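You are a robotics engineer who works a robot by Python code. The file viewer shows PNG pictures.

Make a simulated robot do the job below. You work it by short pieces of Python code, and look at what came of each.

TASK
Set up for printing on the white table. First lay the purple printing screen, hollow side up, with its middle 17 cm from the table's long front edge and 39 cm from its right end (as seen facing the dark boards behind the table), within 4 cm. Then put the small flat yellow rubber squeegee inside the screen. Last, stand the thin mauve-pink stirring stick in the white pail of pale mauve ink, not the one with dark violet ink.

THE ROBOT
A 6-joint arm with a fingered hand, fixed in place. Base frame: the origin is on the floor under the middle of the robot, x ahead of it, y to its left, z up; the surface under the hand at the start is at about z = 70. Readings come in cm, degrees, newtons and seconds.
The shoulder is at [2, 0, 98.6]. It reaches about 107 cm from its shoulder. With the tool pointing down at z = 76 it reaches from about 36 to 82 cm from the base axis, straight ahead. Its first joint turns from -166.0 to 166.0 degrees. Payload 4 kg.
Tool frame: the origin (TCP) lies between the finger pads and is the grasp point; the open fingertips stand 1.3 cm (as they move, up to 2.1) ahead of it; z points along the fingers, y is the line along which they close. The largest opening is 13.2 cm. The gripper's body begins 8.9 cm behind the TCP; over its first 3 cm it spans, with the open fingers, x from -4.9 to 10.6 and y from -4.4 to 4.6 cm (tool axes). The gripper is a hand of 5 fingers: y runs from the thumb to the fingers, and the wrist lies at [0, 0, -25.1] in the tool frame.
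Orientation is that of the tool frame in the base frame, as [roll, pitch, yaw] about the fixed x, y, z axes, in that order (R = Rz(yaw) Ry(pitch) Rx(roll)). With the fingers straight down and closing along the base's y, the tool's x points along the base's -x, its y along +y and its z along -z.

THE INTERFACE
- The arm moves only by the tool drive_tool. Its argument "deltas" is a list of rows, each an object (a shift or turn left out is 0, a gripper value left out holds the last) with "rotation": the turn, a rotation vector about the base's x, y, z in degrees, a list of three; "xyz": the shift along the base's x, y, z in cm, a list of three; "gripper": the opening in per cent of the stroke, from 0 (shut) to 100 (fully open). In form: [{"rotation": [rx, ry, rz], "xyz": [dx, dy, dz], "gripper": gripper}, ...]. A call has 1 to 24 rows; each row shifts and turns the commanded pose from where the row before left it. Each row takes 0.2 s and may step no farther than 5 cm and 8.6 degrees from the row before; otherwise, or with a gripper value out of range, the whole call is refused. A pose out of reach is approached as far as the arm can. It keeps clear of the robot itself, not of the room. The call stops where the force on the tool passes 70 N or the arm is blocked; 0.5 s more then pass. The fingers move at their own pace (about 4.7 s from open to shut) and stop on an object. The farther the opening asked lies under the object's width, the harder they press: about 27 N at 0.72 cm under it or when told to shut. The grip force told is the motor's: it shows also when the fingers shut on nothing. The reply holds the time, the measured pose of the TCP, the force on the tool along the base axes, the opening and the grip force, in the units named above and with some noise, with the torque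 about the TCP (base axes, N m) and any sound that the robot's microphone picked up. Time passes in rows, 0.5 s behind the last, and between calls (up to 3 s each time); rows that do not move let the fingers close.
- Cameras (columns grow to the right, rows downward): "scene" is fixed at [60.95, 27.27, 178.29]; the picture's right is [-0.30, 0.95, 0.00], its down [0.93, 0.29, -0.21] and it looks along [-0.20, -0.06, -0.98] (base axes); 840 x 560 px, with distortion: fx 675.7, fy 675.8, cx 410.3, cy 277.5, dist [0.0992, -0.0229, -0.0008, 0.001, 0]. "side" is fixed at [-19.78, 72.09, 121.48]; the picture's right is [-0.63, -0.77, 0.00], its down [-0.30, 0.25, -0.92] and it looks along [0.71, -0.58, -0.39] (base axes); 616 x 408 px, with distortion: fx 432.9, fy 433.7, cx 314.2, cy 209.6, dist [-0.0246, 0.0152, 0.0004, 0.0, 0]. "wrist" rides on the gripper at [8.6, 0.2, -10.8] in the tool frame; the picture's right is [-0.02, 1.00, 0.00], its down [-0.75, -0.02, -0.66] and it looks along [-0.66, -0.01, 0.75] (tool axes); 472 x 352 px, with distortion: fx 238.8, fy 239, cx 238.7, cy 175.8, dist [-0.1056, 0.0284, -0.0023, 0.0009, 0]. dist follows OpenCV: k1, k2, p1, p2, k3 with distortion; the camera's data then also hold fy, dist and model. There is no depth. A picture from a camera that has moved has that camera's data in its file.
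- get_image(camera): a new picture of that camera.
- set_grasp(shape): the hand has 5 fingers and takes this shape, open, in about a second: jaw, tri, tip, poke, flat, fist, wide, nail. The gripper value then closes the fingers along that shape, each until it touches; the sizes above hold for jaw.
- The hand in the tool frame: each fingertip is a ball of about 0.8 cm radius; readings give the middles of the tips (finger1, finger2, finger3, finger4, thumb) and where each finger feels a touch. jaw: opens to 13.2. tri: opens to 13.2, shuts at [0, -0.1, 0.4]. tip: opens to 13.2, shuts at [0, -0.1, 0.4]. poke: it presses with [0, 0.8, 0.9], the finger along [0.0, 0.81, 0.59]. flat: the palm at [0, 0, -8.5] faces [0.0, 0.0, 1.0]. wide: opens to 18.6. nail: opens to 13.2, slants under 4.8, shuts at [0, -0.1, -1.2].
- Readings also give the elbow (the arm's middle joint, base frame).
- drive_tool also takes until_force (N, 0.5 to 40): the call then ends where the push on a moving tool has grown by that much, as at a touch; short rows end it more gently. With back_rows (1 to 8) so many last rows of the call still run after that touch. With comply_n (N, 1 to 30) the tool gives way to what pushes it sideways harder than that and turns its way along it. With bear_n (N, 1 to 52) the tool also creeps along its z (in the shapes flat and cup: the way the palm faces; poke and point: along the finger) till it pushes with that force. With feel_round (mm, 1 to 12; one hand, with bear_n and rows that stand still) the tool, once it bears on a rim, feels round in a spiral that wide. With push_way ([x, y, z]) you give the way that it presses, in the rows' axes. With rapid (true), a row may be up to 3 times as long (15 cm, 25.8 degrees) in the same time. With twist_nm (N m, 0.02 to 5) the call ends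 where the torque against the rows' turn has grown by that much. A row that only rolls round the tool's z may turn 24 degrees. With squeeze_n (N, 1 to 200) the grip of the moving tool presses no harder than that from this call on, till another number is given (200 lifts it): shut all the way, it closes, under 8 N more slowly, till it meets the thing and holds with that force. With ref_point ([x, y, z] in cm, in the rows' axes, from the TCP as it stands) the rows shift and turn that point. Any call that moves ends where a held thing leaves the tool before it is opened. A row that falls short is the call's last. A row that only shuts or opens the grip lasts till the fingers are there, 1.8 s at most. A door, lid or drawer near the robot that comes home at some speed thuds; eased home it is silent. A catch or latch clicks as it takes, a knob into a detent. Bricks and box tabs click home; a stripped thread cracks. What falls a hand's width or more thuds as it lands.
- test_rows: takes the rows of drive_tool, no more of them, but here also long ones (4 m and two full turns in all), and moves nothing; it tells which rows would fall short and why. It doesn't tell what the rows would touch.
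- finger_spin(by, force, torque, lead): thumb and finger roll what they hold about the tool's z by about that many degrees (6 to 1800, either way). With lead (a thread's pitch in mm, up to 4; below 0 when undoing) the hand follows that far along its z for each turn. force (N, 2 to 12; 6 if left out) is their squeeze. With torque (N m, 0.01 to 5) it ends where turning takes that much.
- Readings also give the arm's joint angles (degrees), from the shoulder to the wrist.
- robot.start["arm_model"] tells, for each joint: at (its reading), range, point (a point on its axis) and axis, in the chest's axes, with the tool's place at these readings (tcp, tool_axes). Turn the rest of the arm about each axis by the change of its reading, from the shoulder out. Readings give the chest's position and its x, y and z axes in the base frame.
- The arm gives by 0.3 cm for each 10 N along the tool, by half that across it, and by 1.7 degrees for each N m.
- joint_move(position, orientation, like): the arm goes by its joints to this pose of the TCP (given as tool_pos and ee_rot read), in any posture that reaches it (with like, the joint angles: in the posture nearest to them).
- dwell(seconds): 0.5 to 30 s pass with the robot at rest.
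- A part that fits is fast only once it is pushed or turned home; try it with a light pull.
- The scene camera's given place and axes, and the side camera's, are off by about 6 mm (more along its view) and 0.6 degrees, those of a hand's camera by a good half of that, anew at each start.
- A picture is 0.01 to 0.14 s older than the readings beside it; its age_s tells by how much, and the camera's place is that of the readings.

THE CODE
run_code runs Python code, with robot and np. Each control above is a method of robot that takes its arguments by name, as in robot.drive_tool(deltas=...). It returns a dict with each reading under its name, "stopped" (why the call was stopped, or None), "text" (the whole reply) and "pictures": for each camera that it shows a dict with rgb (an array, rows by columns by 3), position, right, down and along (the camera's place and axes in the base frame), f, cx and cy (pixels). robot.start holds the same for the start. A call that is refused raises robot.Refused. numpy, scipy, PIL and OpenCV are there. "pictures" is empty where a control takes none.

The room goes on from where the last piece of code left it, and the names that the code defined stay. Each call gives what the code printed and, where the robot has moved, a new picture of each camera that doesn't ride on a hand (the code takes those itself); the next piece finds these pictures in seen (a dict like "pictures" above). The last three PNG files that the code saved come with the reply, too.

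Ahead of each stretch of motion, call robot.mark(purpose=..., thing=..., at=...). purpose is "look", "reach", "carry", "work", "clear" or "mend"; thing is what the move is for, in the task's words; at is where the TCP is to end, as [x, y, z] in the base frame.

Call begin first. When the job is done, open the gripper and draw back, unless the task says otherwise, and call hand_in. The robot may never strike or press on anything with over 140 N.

Request:
begin()

```text
The code runs in /workdir/runs/start0.
t: 0.0
tool_pos: [41.36, 35.26, 110.99]
ee_rot: [-180.0, 0.0, -180.0]
force: [0.2, -0.2, 0.3]
wrist_torque: [0.0, 0.0, -0.04]
grip_width: 13.19
grip_force: 0.0
shape: jaw
fingertips: [[3.52, 7.45, 0.55], [1.2, 7.38, 0.5], [-1.25, 7.3, 0.54], [-3.52, 7.43, 0.55], [0.02, -7.59, 0.3]]
joint angles: [-41.8, 17.0, 0.0, 86.9, 0.0, 76.1, -48.2]
elbow: [14.73, 11.36, 140.41]
chest position: [0.07, 0.01, 98.51]
chest axes: [[1.0, 0.0, 0.0], [0.0, 1.0, 0.0], [0.0, 0.0, 1.0]]
at 0 s; pictures: scene, side
```

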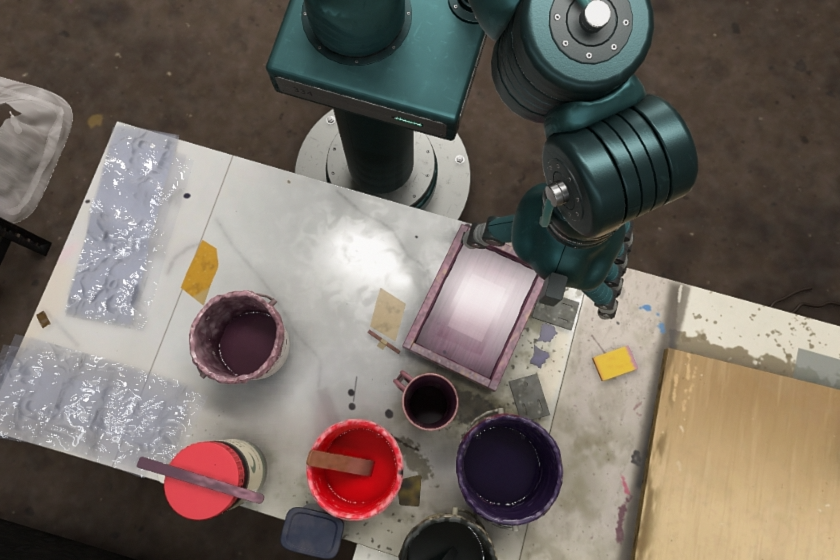

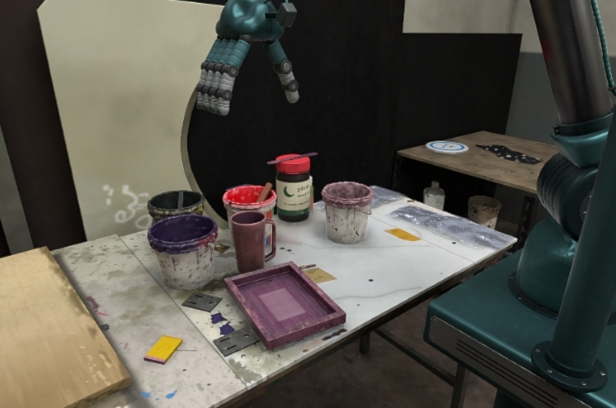

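```python
import cv2, json
from PIL import Image
print({k:(v if k not in('pictures',) else None) for k,v in robot.start.items()})
P={}
for c in ['scene','side','wrist']:
    r=robot.get_image(camera=c)
    P[c]=r['pictures'][c]
    print(c,{k:v for k,v in P[c].items() if k!='rgb'})
    im=Image.fromarray(P[c]['rgb']); 
    im.resize((im.width*2,im.height*2),Image.LANCZOS).save(f'{c}0.png')
```

```text
{'stopped': None, 'text': 't: 0.0\ntool_pos: [41.36, 35.26, 110.99]\nee_rot: [-180.0, 0.0, -180.0]\nforce: [0.2, -0.2, 0.3]\nwrist_torque: [0.0, 0.0, -0.04]\ngrip_width: 13.19\ngrip_force: 0.0\nshape: jaw\nfingertips: [[3.52, 7.45, 0.55], [1.2, 7.38, 0.5], [-1.25, 7.3, 0.54], [-3.52, 7.43, 0.55], [0.02, -7.59, 0.3]]\njoint angles: [-41.8, 17.0, 0.0, 86.9, 0.0, 76.1, -48.2]\nelbow: [14.73, 11.36, 140.41]\nchest position: [0.07, 0.01, 98.51]\nchest axes: [[1.0, 0.0, 0.0], [0.0, 1.0, 0.0], [0.0, 0.0, 1.0]]', 't': 0.0, 'tool_pos': [41.36, 35.26, 110.99], 'ee_rot': [-180.0, 0.0, -180.0], 'force': [0.2, -0.2, 0.3], 'wrist_torque': [0.0, 0.0, -0.04], 'grip_width': 13.19, 'grip_force': 0.0, 'shape': 'jaw', 'fingertips': [[3.52, 7.45, 0.55], [1.2, 7.38, 0.5], [-1.25, 7.3, 0.54], [-3.52, 7.43, 0.55], [0.02, -7.59, 0.3]], 'joint angles': [-41.8, 17.0, 0.0, 86.9, 0.0, 76.1, -48.2], 'elbow': [14.73, 11.36, 140.41], 'chest position': [0.07, 0.01, 98.51], 'chest axes': [[1.0, 0.0, 0.0], [0.0, 1.0, 0.0], [0.0, 0.0, 1.0]], 'pictures': None, 'arm_model': {'at': [-41.8, 17.02, 0.0, 86.91, -0.02, 76.06, -48.18], 'range': [[-164.0, 164.0], [-84.0, 118.0], [0.0, 0.0], [2.0, 147.0], [-84.0, 84.0], [-115.0, 115.0], [-172.0, 172.0]], 'point': [[2.0, 0.0, -17.61], [2.0, 0.0, 0.0], [4.98, 2.66, 13.04], [14.8, 11.44, 42.3], [35.29, 29.76, 39.64], [41.37, 35.21, 37.61], [41.37, 35.21, 30.61]], 'axis':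 [[0.0, 0.0, -1.0], [-0.6665, 0.7455, 0.0], [0.0, 0.0, 0.0], [-0.6665, 0.7455, 0.0], [-0.1795, -0.1605, -0.9706], [-0.6668, 0.7453, 0.0001], [0.0, 0.0001, -1.0]], 'slides': [False, False, False, False, False, False, False], 'tcp': [41.37, 35.21, 12.48], 'tool_axes': [[-1.0, 0.0, 0.0], [0.0, 1.0, 0.0001], [0.0, 0.0001, -1.0]]}}
scene {'position': array([ 60.95,  27.27, 178.29]), 'right': array([-0.2969,  0.9549,  0.    ]), 'down': array([ 0.9328,  0.29  , -0.2139]), 'along': array([-0.2042, -0.0635, -0.9769]), 'f': 675.7, 'cx': 410.3, 'cy': 277.5, 'fy': 675.8, 'dist': array([ 0.0992, -0.0229, -0.0008,  0.001 ,  0.    ]), 'model': 'radial', 'age_s': 0.105}
side {'position': array([-19.78,  72.09, 121.48]), 'right': array([-0.6321, -0.7749,  0.    ]), 'down': array([-0.3015,  0.2459, -0.9212]), 'along': array([ 0.7139, -0.5823, -0.389 ]), 'f': 432.9, 'cx': 314.2, 'cy': 209.6, 'fy': 433.7, 'dist': array([-0.0246,  0.0152,  0.0004,  0.    ,  0.    ]), 'model': 'radial', 'age_s': 0.089}
wrist {'position': array([ 32.66,  35.26, 121.7 ]), 'right': array([ 1.920e-02,  9.998e-01, -5.000e-04]), 'down': array([ 0.7526, -0.0141,  0.6582]), 'along': array([ 0.6581, -0.013 , -0.7528]), 'f': 238.8, 'cx': 238.7, 'cy': 175.8, 'fy': 239.0, 'dist': array([-0.1056,  0.0284, -0.0023,  0.0009,  0.    ]), 'model': 'radial', 'age_s': 0.101}
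at 0 s; pictures: scene0.png, side0.png, wrist0.png
```

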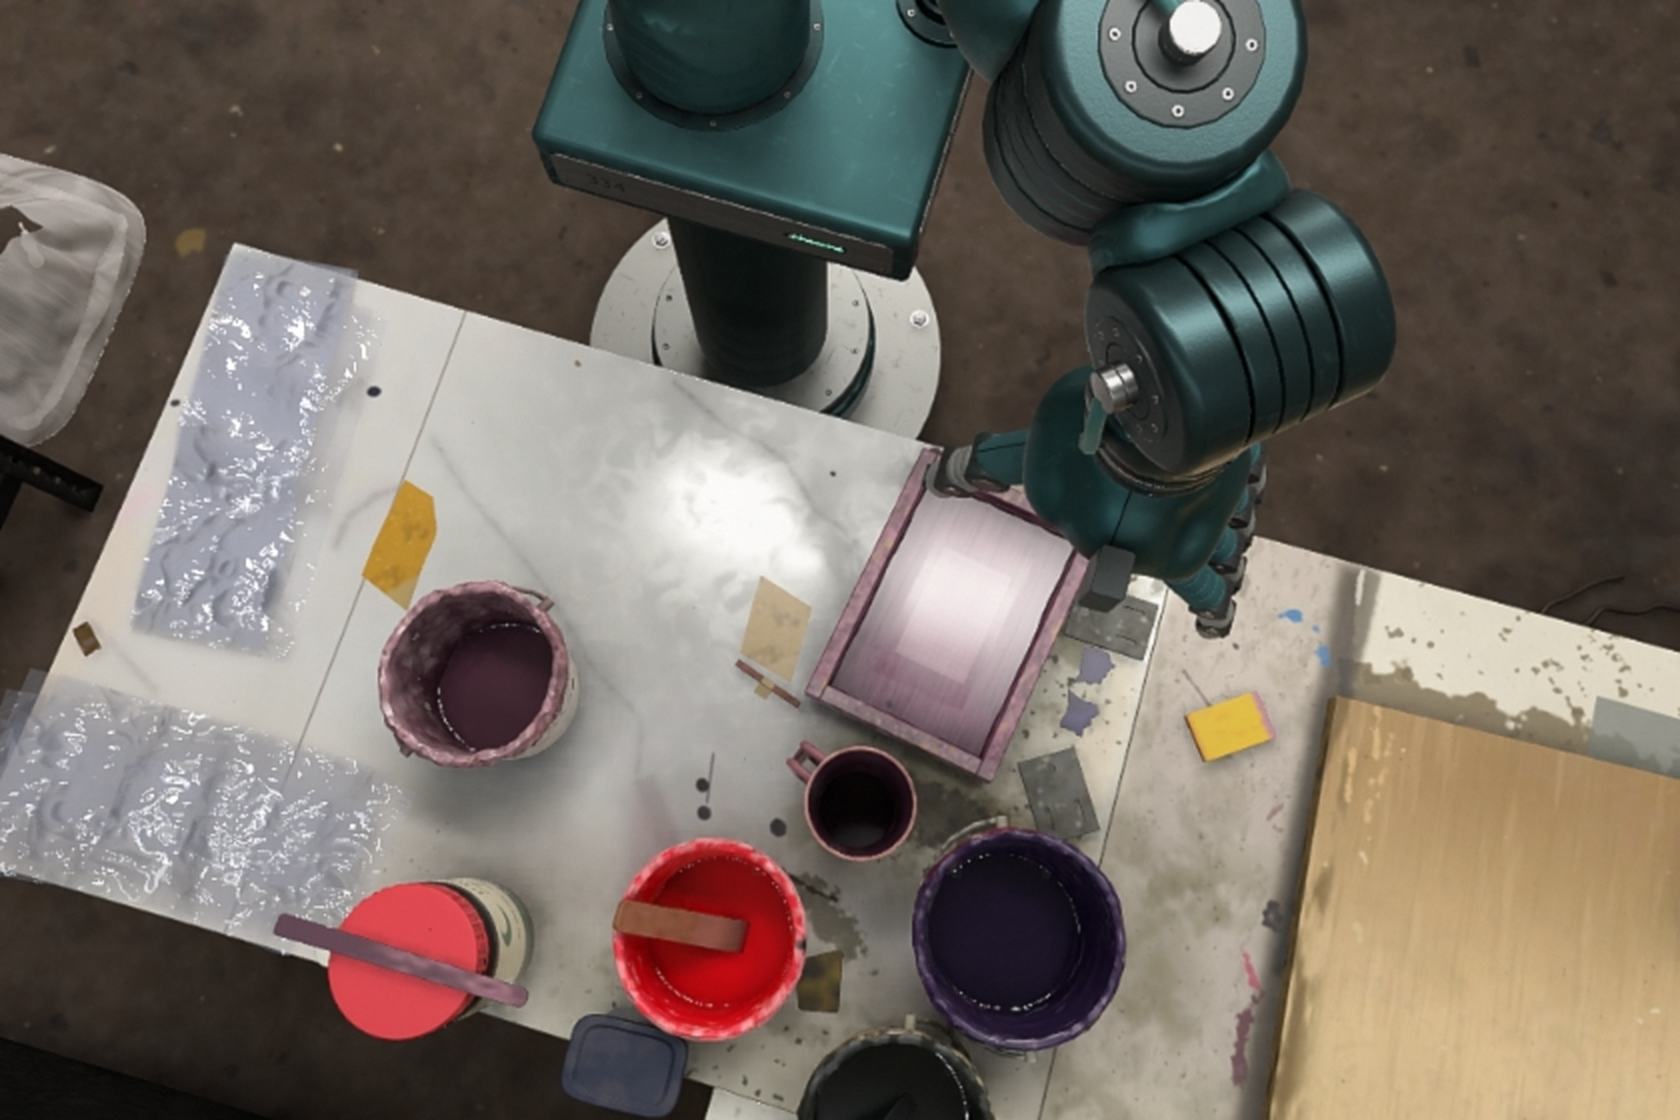

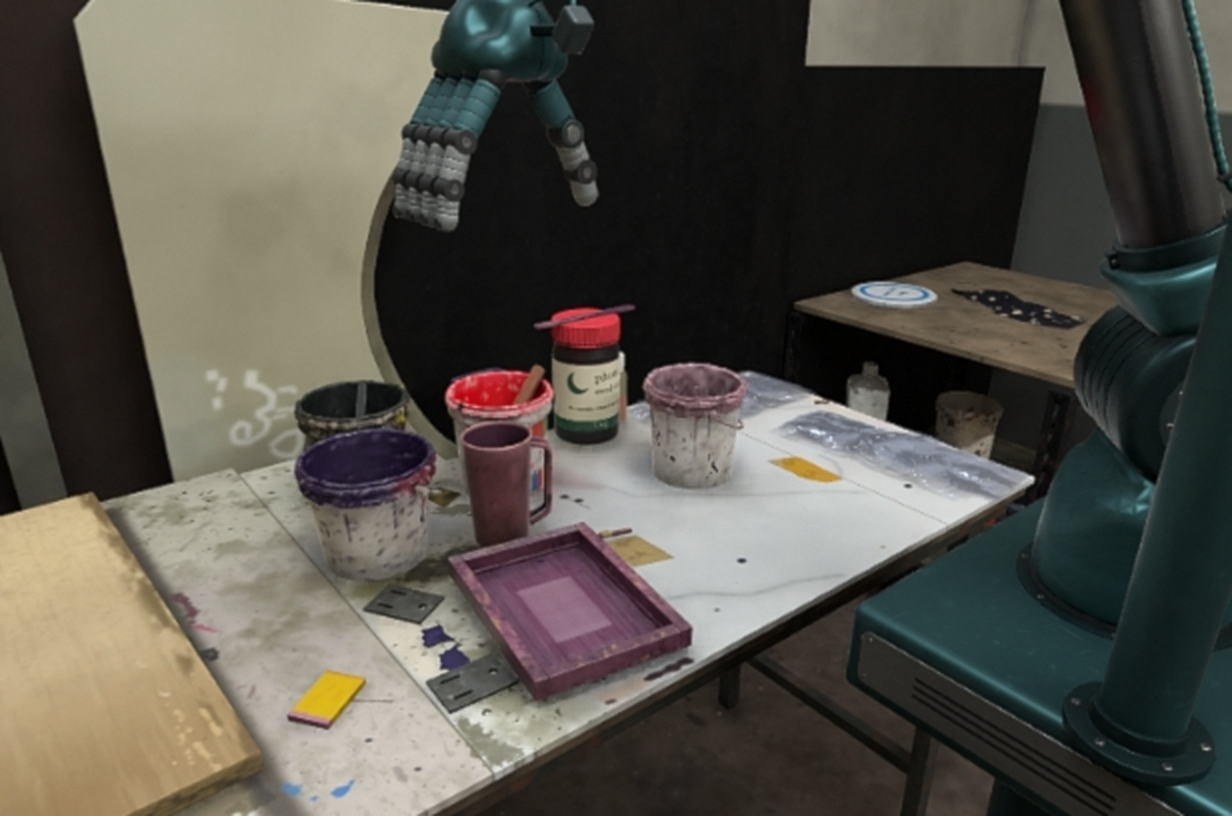

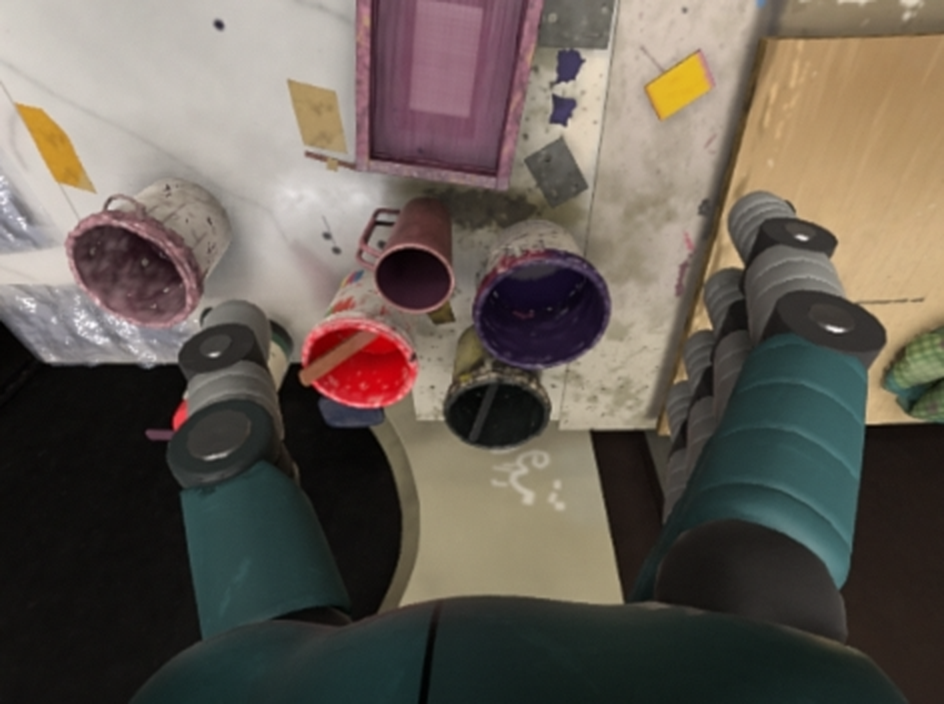

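```python
def KD(p): return np.array([[p['f'],0,p['cx']],[0,p['fy'],p['cy']],[0,0,1]]),np.array(p['dist'],float)
def Rm(p): return np.stack([p['right'],p['down'],p['along']])
def ray(p,uv):
    K,D=KD(p)
    n=cv2.undistortPointsIter(np.array([[uv]],float),K,D,None,None,(3,50,1e-9))[0,0]
    d=Rm(p).T@np.array([n[0],n[1],1.]); return np.array(p['position'],float),d/np.linalg.norm(d)
def onz(p,uv,z):
    o,d=ray(p,uv); return o+d*(z-o[2])/d[2]
def proj(p,X):
    K,D=KD(p); X=np.atleast_2d(np.array(X,float))
    c=(X-p['position'])@Rm(p).T
    return cv2.projectPoints(c,np.zeros(3),np.zeros(3),K,D)[0][:,0]
def tri(*obs):
    A=np.zeros((3,3));b=np.zeros(3);rs=[]
    for p,uv in obs:
        o,d=ray(p,uv);M=np.eye(3)-np.outer(d,d);A+=M;b+=M@o;rs.append((o,M))
    X=np.linalg.solve(A,b)
    return X.round(2),[round(float(np.linalg.norm(M@(X-o))),2) for o,M in rs]
from PIL import ImageDraw
def crop(p,box,s,name,grid=10,pts=None):
    im=Image.fromarray(p['rgb']).crop(box); im=im.resize((im.width*s,im.height*s),Image.BICUBIC)
    d=ImageDraw.Draw(im)
    for x in range((box[0]//grid+1)*grid,box[2],grid):
        X=(x-box[0]+.5)*s; d.line([(X,0),(X,8)],fill=(0,255,0)); d.text((X-8,9),str(x),fill=(0,255,0))
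    for y in range((box[1]//grid+1)*grid,box[3],grid):
        Y=(y-box[1]+.5)*s; d.line([(0,Y),(8,Y)],fill=(0,255,0)); d.text((10,Y-5),str(y),fill=(0,255,0))
        for x in range((box[0]//grid+1)*grid,box[2],grid):
            X=(x-box[0]+.5)*s; d.point([(X,Y),(X+1,Y),(X,Y+1),(X-1,Y),(X,Y-1)],fill=(0,255,0))
    if pts is not None:
        for u,v in pts:
            X=(u-box[0]+.5)*s;Y=(v-box[1]+.5)*s; d.ellipse([X-3,Y-3,X+3,Y+3],outline=(0,255,255))
    im.save(name)
np.set_printoptions(precision=2,suppress=True)
crop(P['scene'],(380,205,570,405),6,'a.png')
crop(P['side'],(205,240,365,365),8,'b.png')
crop(P['wrist'],(140,0,370,125),6,'c.png')
```

```text
at 0 s; pictures: a.png, b.png, c.png
```

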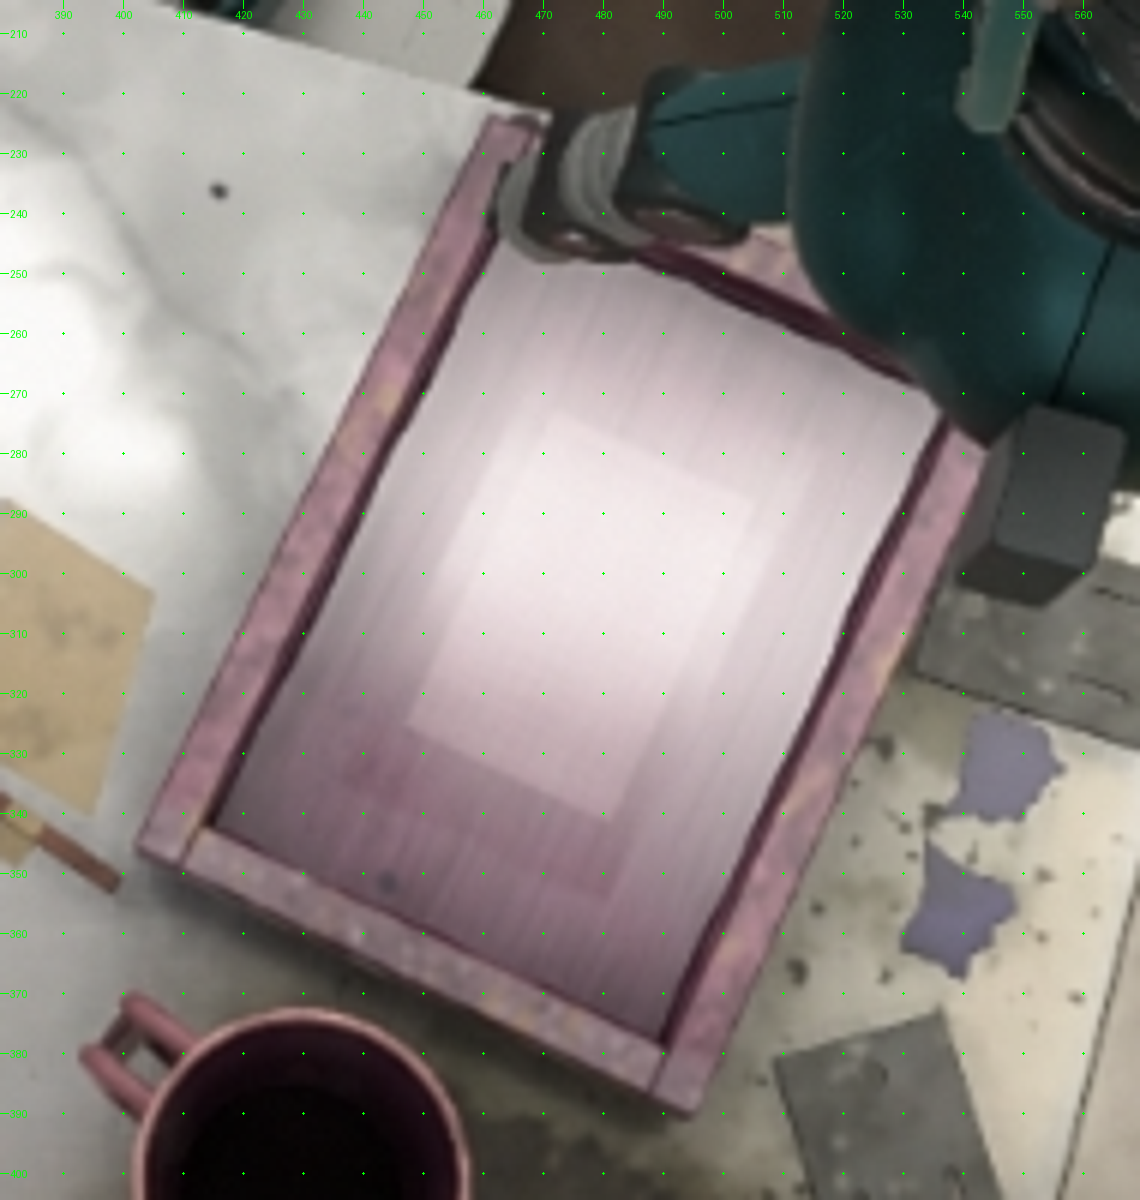

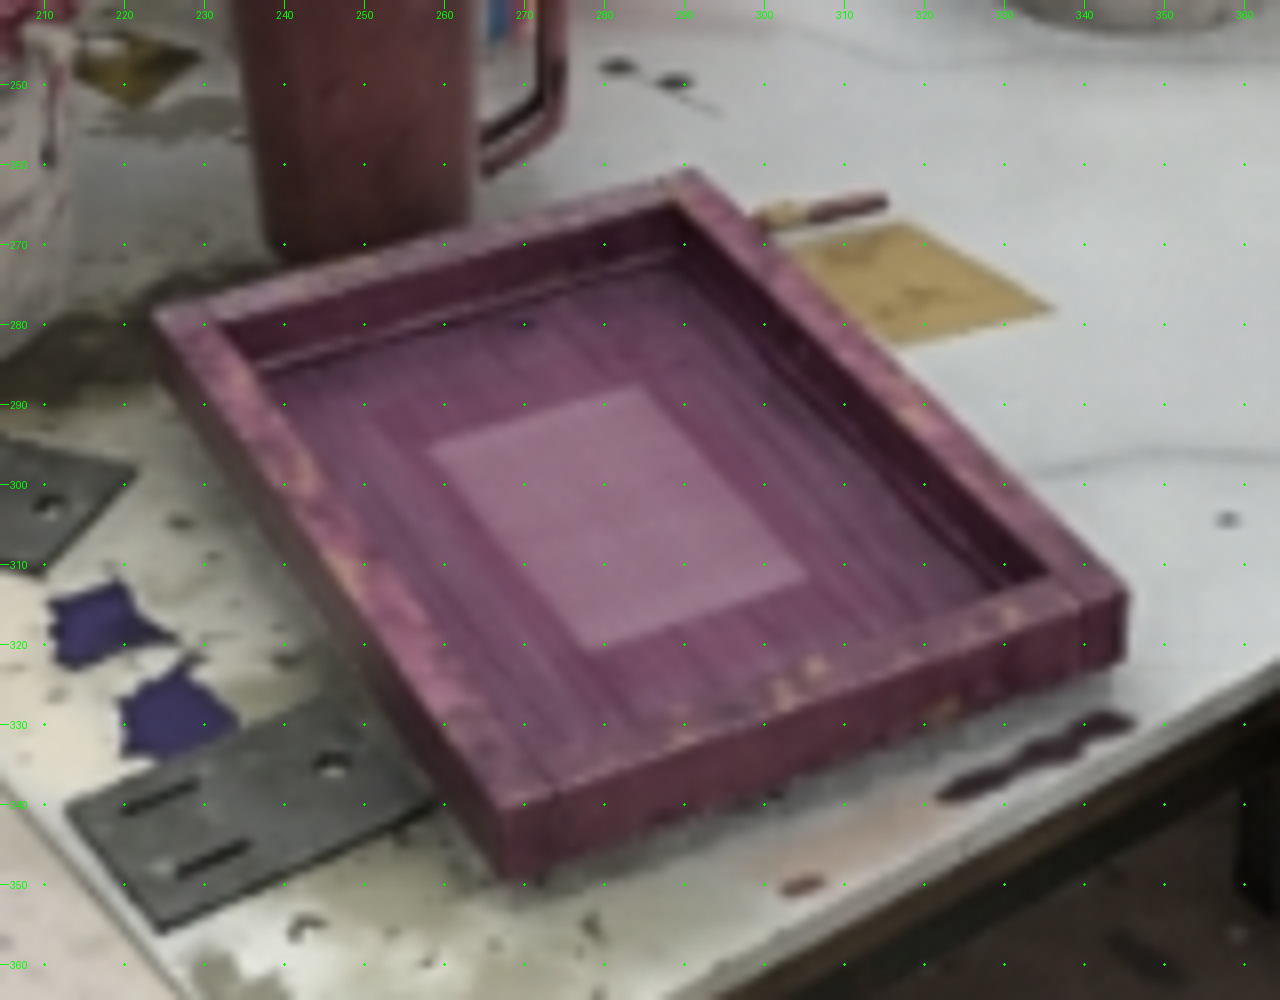

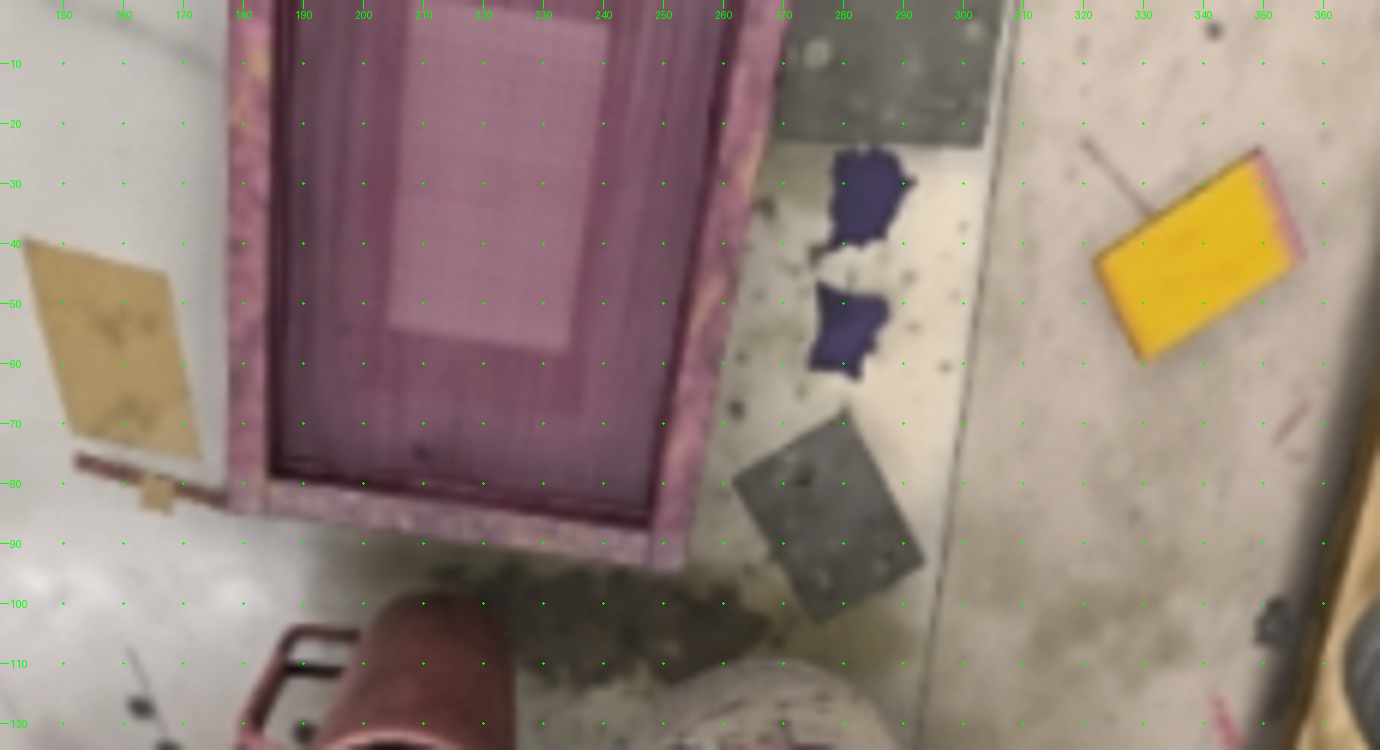

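```python
S,D_,W=P['scene'],P['side'],P['wrist']
print('far-right top',tri((S,(402,346)),(D_,(291,260.5)),(W,(177.5,84.5))))
print('far-left top',tri((S,(495.5,390.5)),(D_,(223.5,278.3)),(W,(253.5,94.5))))
print('near-right top',tri((S,(461,223.5)),(D_,(345.5,313))))
print('inner patch',tri((S,(447.5,325.5)),(D_,(284.5,287.5)),(W,(204,54))),tri((S,(481,341.5)),(D_,(258,295)),(W,(234.5,58))),tri((S,(472,273)),(D_,(305.5,311.5))),tri((S,(505,288)),(D_,(278,321)),(W,(240.5,3.5))))
print('tape',tri((S,(405.3,303.3)),(D_,(336.3,278)),(W,(143.5,39))),tri((S,(380.5,288)),(D_,(336.3,278)),(W,(143.5,39))))
print('dot',tri((S,(416,236.3)),(D_,(358,304.3))))
print('plate',tri((S,(508.5,380.5)),(W,(261.5,79.5))),tri((S,(536,373)),(W,(280.5,68))))
crop(S,(120,410,290,530),7,'a.png')
crop(D_,(250,140,400,255),8,'b.png')
crop(S,(0,100,310,410),4,'c.png',grid=20)
```

```text
far-right top (array([49.81, 22.31, 73.07]), [0.14, 0.19, 0.18])
far-left top (array([52.14, 37.97, 73.49]), [0.17, 0.19, 0.24])
near-right top (array([27.9 , 25.65, 72.76]), [0.05, 0.05])
inner patch (array([44.4 , 28.13, 71.11]), [0.22, 0.27, 0.32]) (array([45.31, 34.05, 71.28]), [0.14, 0.23, 0.31]) (array([34.85, 29.67, 71.01]), [0.02, 0.02]) (array([35.94, 35.44, 71.05]), [0.28, 0.12, 0.36])
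tape (array([41.46, 18.15, 71.03]), [2.96, 1.75, 1.48]) (array([41.47, 16.05, 69.97]), [0.06, 0.22, 0.22])
dot (array([31.29, 19.03, 69.86]), [0.02, 0.02])
plate (array([49.82, 39.7 , 71.92]), [0.07, 0.07]) (array([47.46, 43.42, 72.1 ]), [0.08, 0.08])
at 0 s; pictures: a.png, b.png, c.png
```

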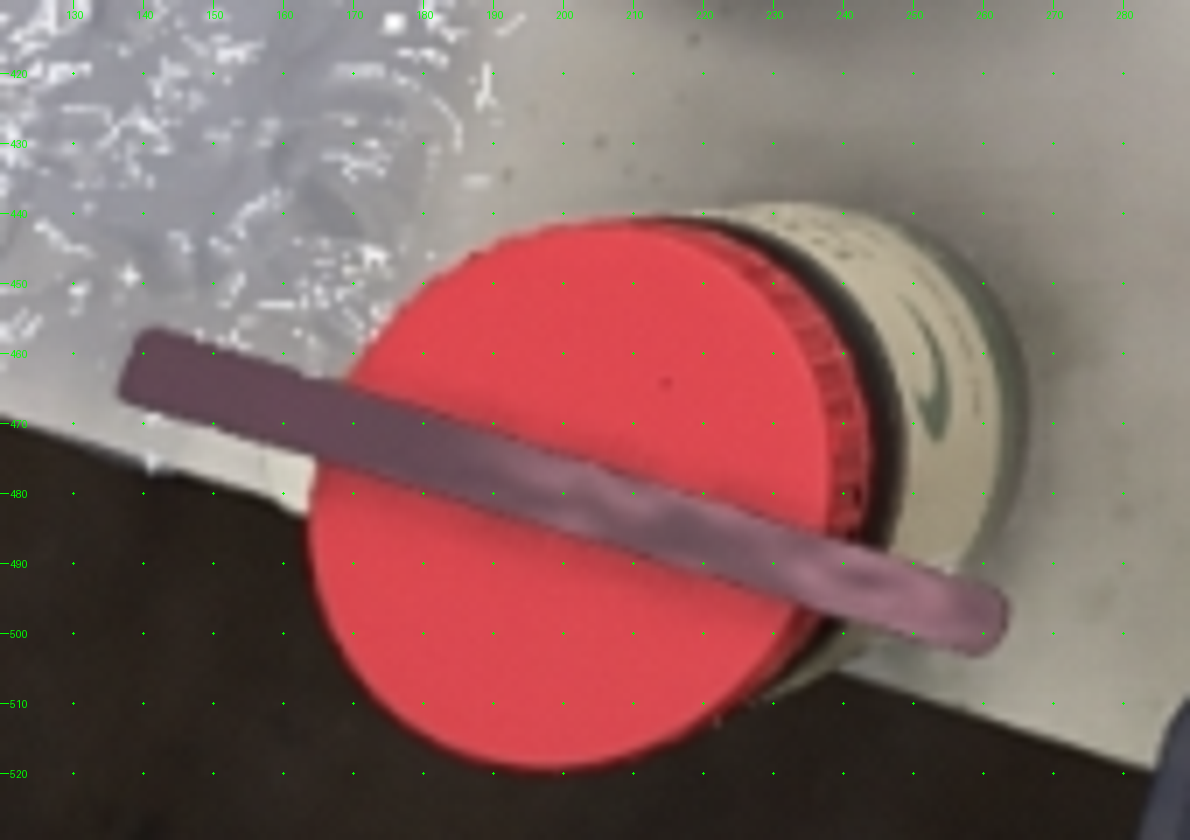

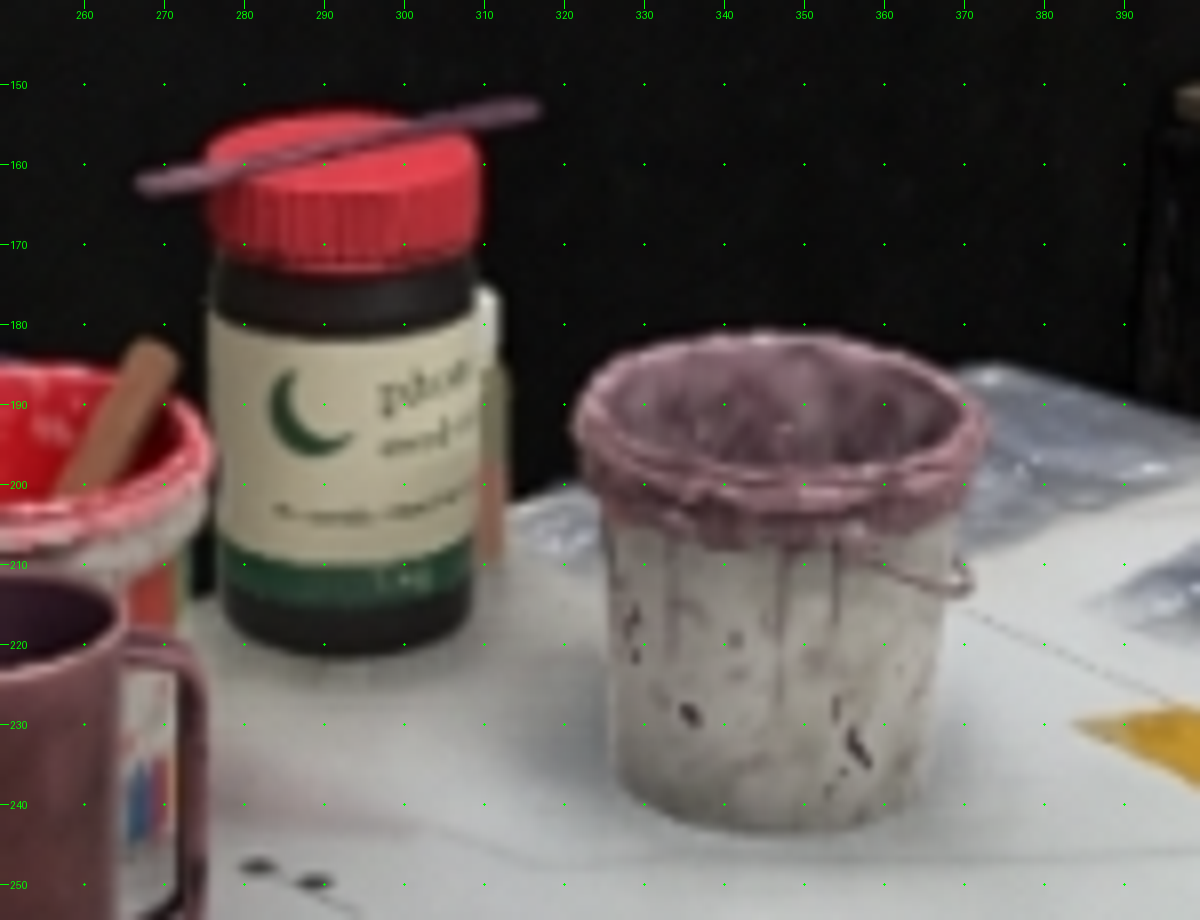

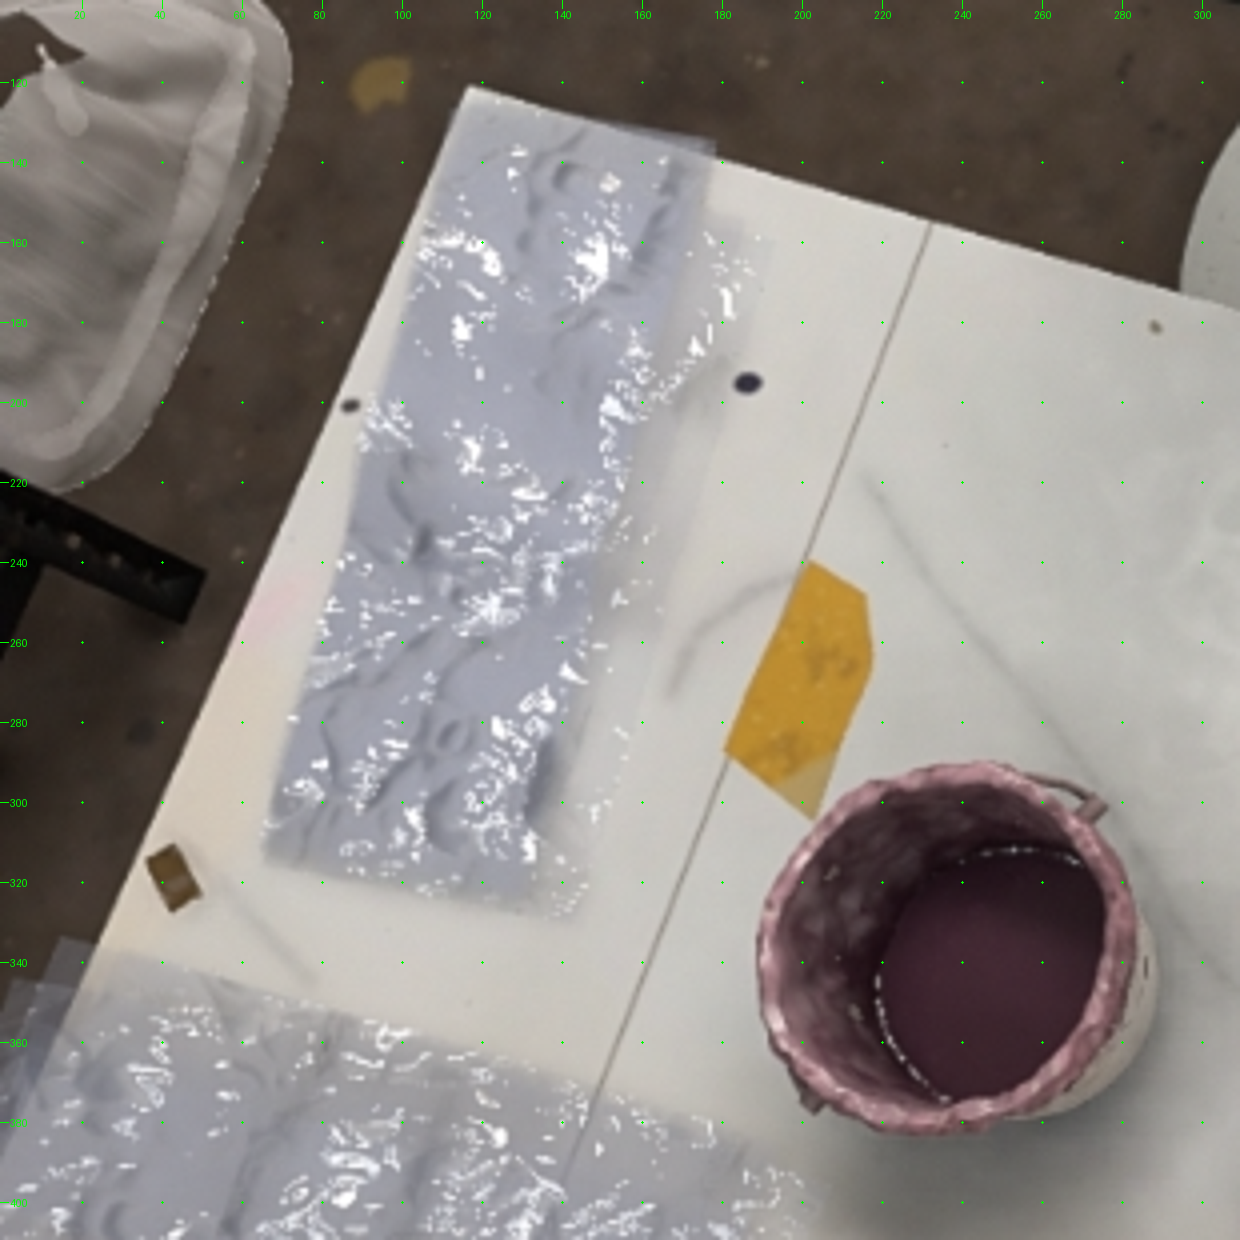

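```python
print('corner',onz(S,(116.5,121),70),tri((S,(116.5,121)),(D_,(517,238.5))))
for uv in [(232,155),(300,174),(460,220),(630,269),(835,324)]: print('front',onz(S,uv,70))
for uv in [(82,200),(60,250),(38,303),(20,345)]: print('right',onz(S,uv,70))
for uv in [(120,469),(285,520)]: print('back',onz(S,uv,70))
print('dot',tri((S,(186.3,195)),(D_,(453.5,242.5))))
print('dots',tri((S,(351,392.3)),(D_,(288.7,249.6)),(W,(163,117.3))),tri((S,(352,406.3)),(D_,(281.7,247.7)),(W,(167.5,125))))
print('stick ends',tri((S,(138,461.5)),(D_,(316.5,152.5))),tri((S,(263,498.7)),(D_,(267,162))))
print('stick dark end', tri((S,(138,461.5)),(D_,(316.5,152.5)),(W,(73,217))))
print('lid',tri((S,(200.7,480.5)),(D_,(292.3,158.2))))
print('pail',tri((S,(236,336.5)),(D_,(347,190.5)),(W,(66,133.5))))
print('mug',tri((S,(430,401)),(D_,(247.5,217.5)),(W,(206.5,139))))
def ortho(p,z,name,x0=15,x1=95,y0=-45,y1=75,s=10):
    ys=y1-np.arange(int((y1-y0)*s))/s; xs=x1-np.arange(int((x1-x0)*s))/s
    Y,X=np.meshgrid(ys,xs)
    uv=proj(p,np.stack([X.ravel(),Y.ravel(),np.full(X.size,z)],1)).reshape(X.shape+(2,)).astype(np.float32)
    im=Image.fromarray(cv2.remap(p['rgb'],uv[...,0],uv[...,1],cv2.INTER_CUBIC)); d=ImageDraw.Draw(im)
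    g=10 if s<15 else (5 if s<30 else 1)
    for x in range(int(np.ceil(x0/g))*g,int(x1)+1,g):
        d.text((2,(x1-x)*s-5),str(x),fill=(0,255,0))
        for y in range(int(np.ceil(y0/g))*g,int(y1)+1,g):
            u,v=(y1-y)*s,(x1-x)*s; d.line([(u-2,v),(u+2,v)],fill=(0,255,0)); d.line([(u,v-2),(u,v+2)],fill=(0,255,0)); d.text((u-6,2),str(y),fill=(0,255,0))
    im.save(name); return im
ortho(S,70,'a.png')
crop(S,(580,325,650,395),14,'b.png')
crop(D_,(130,320,210,375),14,'c.png')
```

```text
corner [ 27.23 -35.24  70.  ] (array([ 26.6 , -36.19,  68.81]), [0.31, 0.31])
front [ 27.03 -14.87  70.  ]
front [26.77 -2.88 70.  ]
front [26.47 25.23 70.  ]
front [26.36 53.95 70.  ]
front [25.76 85.77 70.  ]
right [ 41.92 -35.27  70.  ]
right [ 50.82 -35.24  70.  ]
right [ 59.84 -34.96  70.  ]
right [ 66.75 -34.79  70.  ]
back [ 79.69 -12.92  70.  ]
back [79.5  13.32 70.  ]
dot (array([ 35.64, -20.09,  69.3 ]), [0.23, 0.23])
dots (array([58.72, 16.61, 70.16]), [0.21, 0.25, 0.09]) (array([60.73, 17.37, 70.18]), [0.28, 0.29, 0.17])
stick ends (array([74.8 , -5.1 , 87.75]), [0.64, 0.64]) (array([74.62, 11.84, 88.23]), [0.39, 0.39])
stick dark end (array([74.8 , -5.1 , 87.72]), [0.63, 0.65, 0.05])
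lid (array([74.85,  3.39, 87.65]), [0.47, 0.47])
pail (array([55.95, -0.21, 82.26]), [0.48, 0.52, 0.54])
mug (array([56.92, 28.69, 83.  ]), [0.18, 0.21, 0.14])
at 0 s; pictures: a.png, b.png, c.png
```

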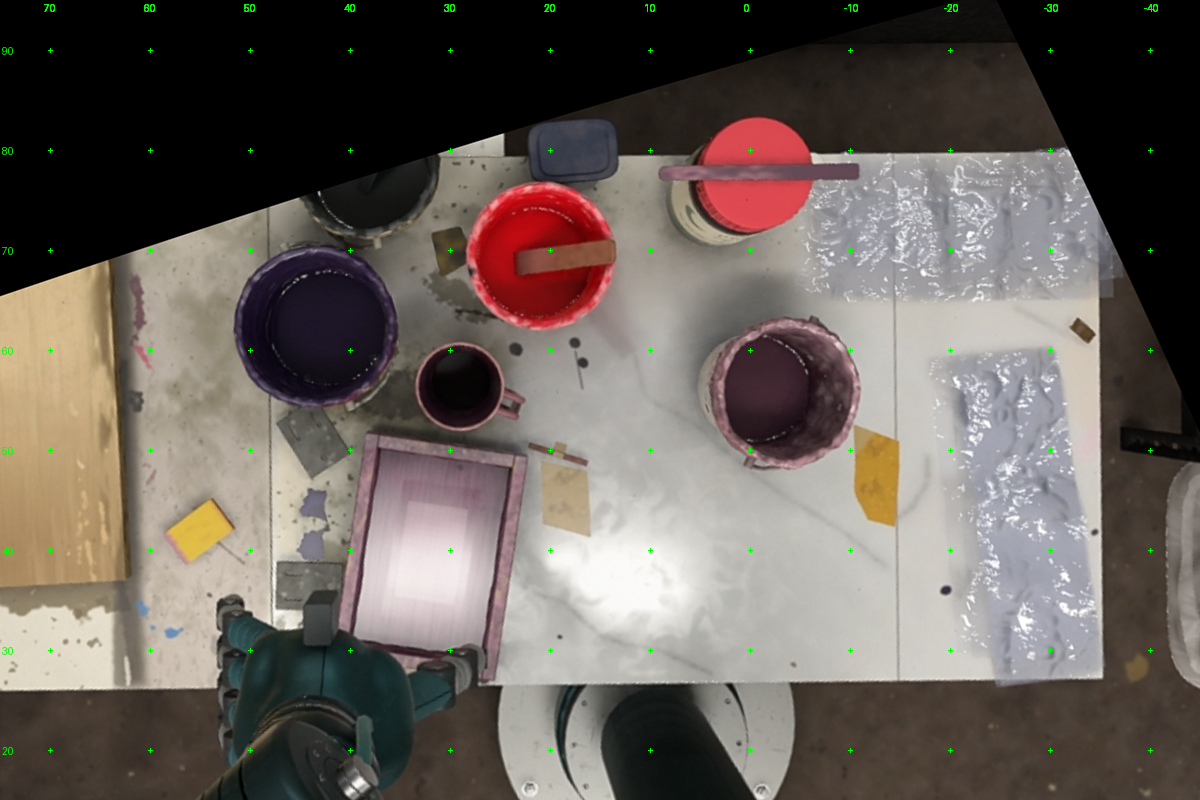

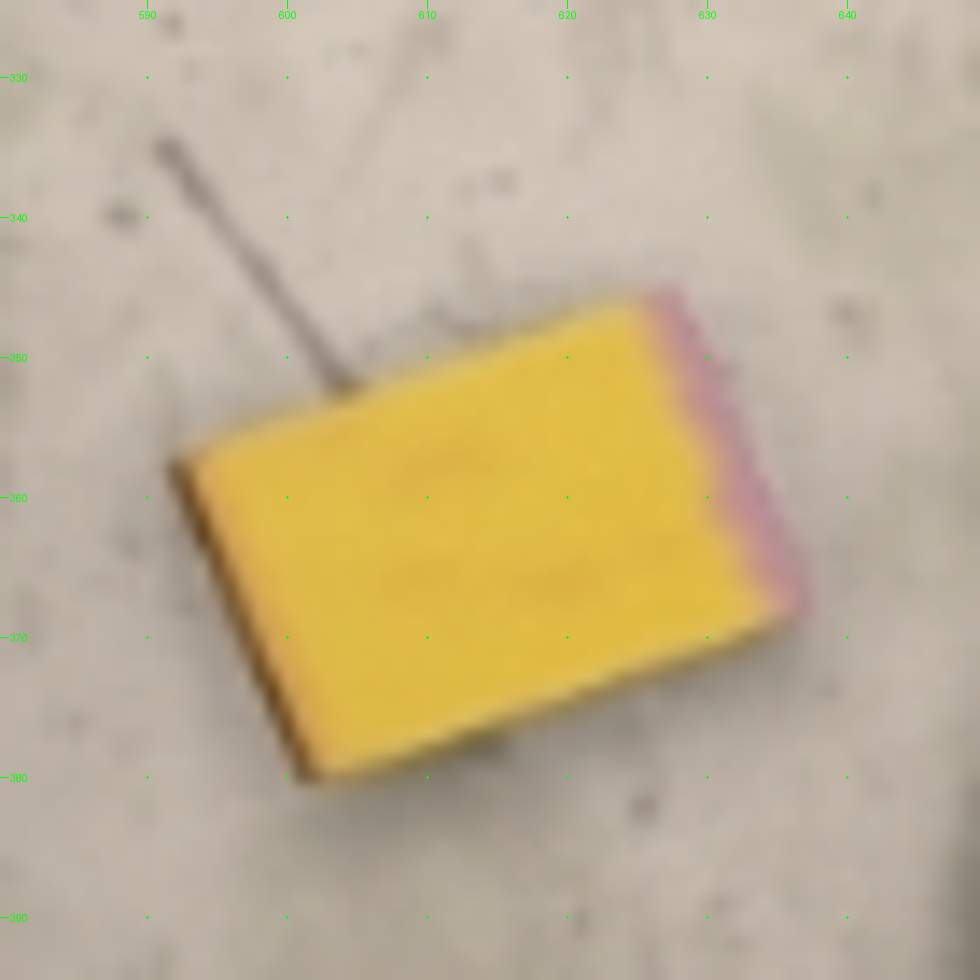

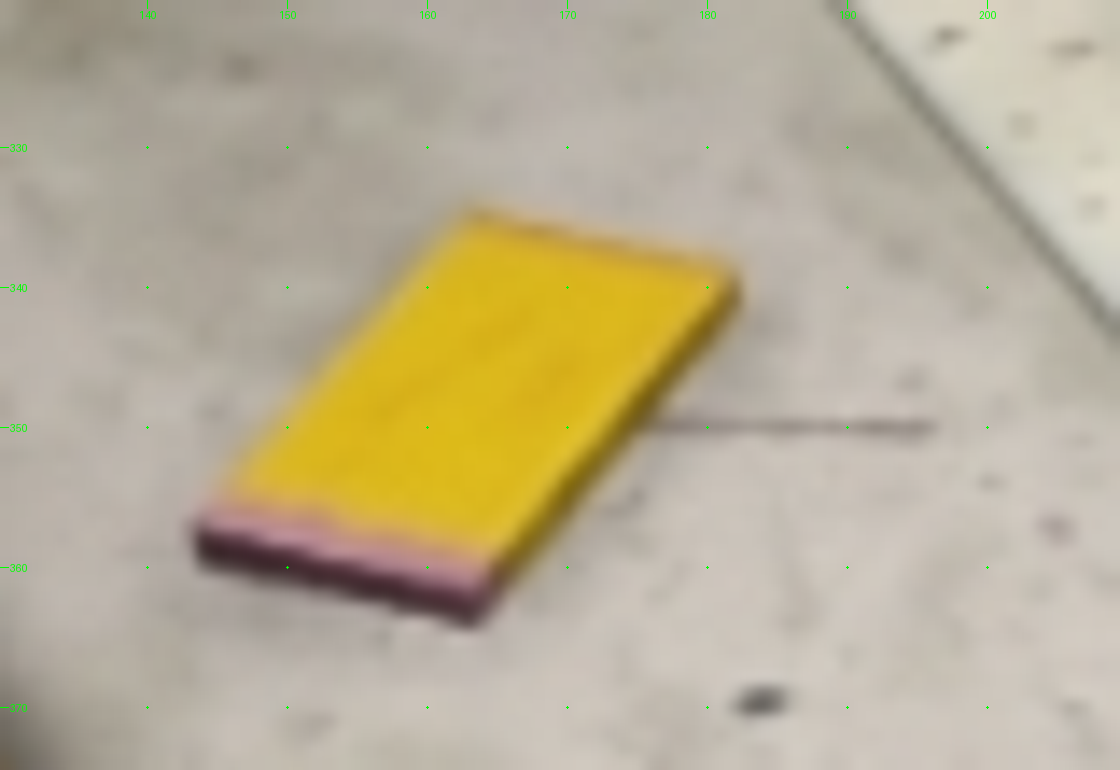

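```python
def avg(c,n=6):
    ps=[robot.get_image(camera=c)['pictures'][c] for _ in range(n)]
    p=dict(ps[-1]); p['rgb']=np.mean([q['rgb'] for q in ps],0).round().astype(np.uint8)
    for k in ['position','right','down','along']: p[k]=np.mean([q[k] for q in ps],0)
    return p
crop(D_,(360,175,530,290),8,'a.png')
crop(W,(0,0,190,190),6,'b.png')
crop(D_,(185,0,315,125),8,'c.png',pts=proj(D_,np.array([41.36,35.26,110.99])+np.array(robot.start['fingertips'])*[-1,1,-1]))
print(proj(W,np.array([41.36,35.26,110.99])+np.array(robot.start['fingertips'])*[-1,1,-1]))
print(proj(S,np.array([41.36,35.26,110.99])+np.array(robot.start['fingertips'])*[-1,1,-1]))
```

```text
[[385.16 105.36]
 [369.96 143.56]
 [355.83 175.36]
 [347.78 199.59]
 [116.66 165.64]]
[[620.95 252.43]
 [614.95 273.2 ]
 [608.25 295.6 ]
 [604.09 317.16]
 [470.26 241.58]]
at 0 s; pictures: a.png, b.png, c.png
```

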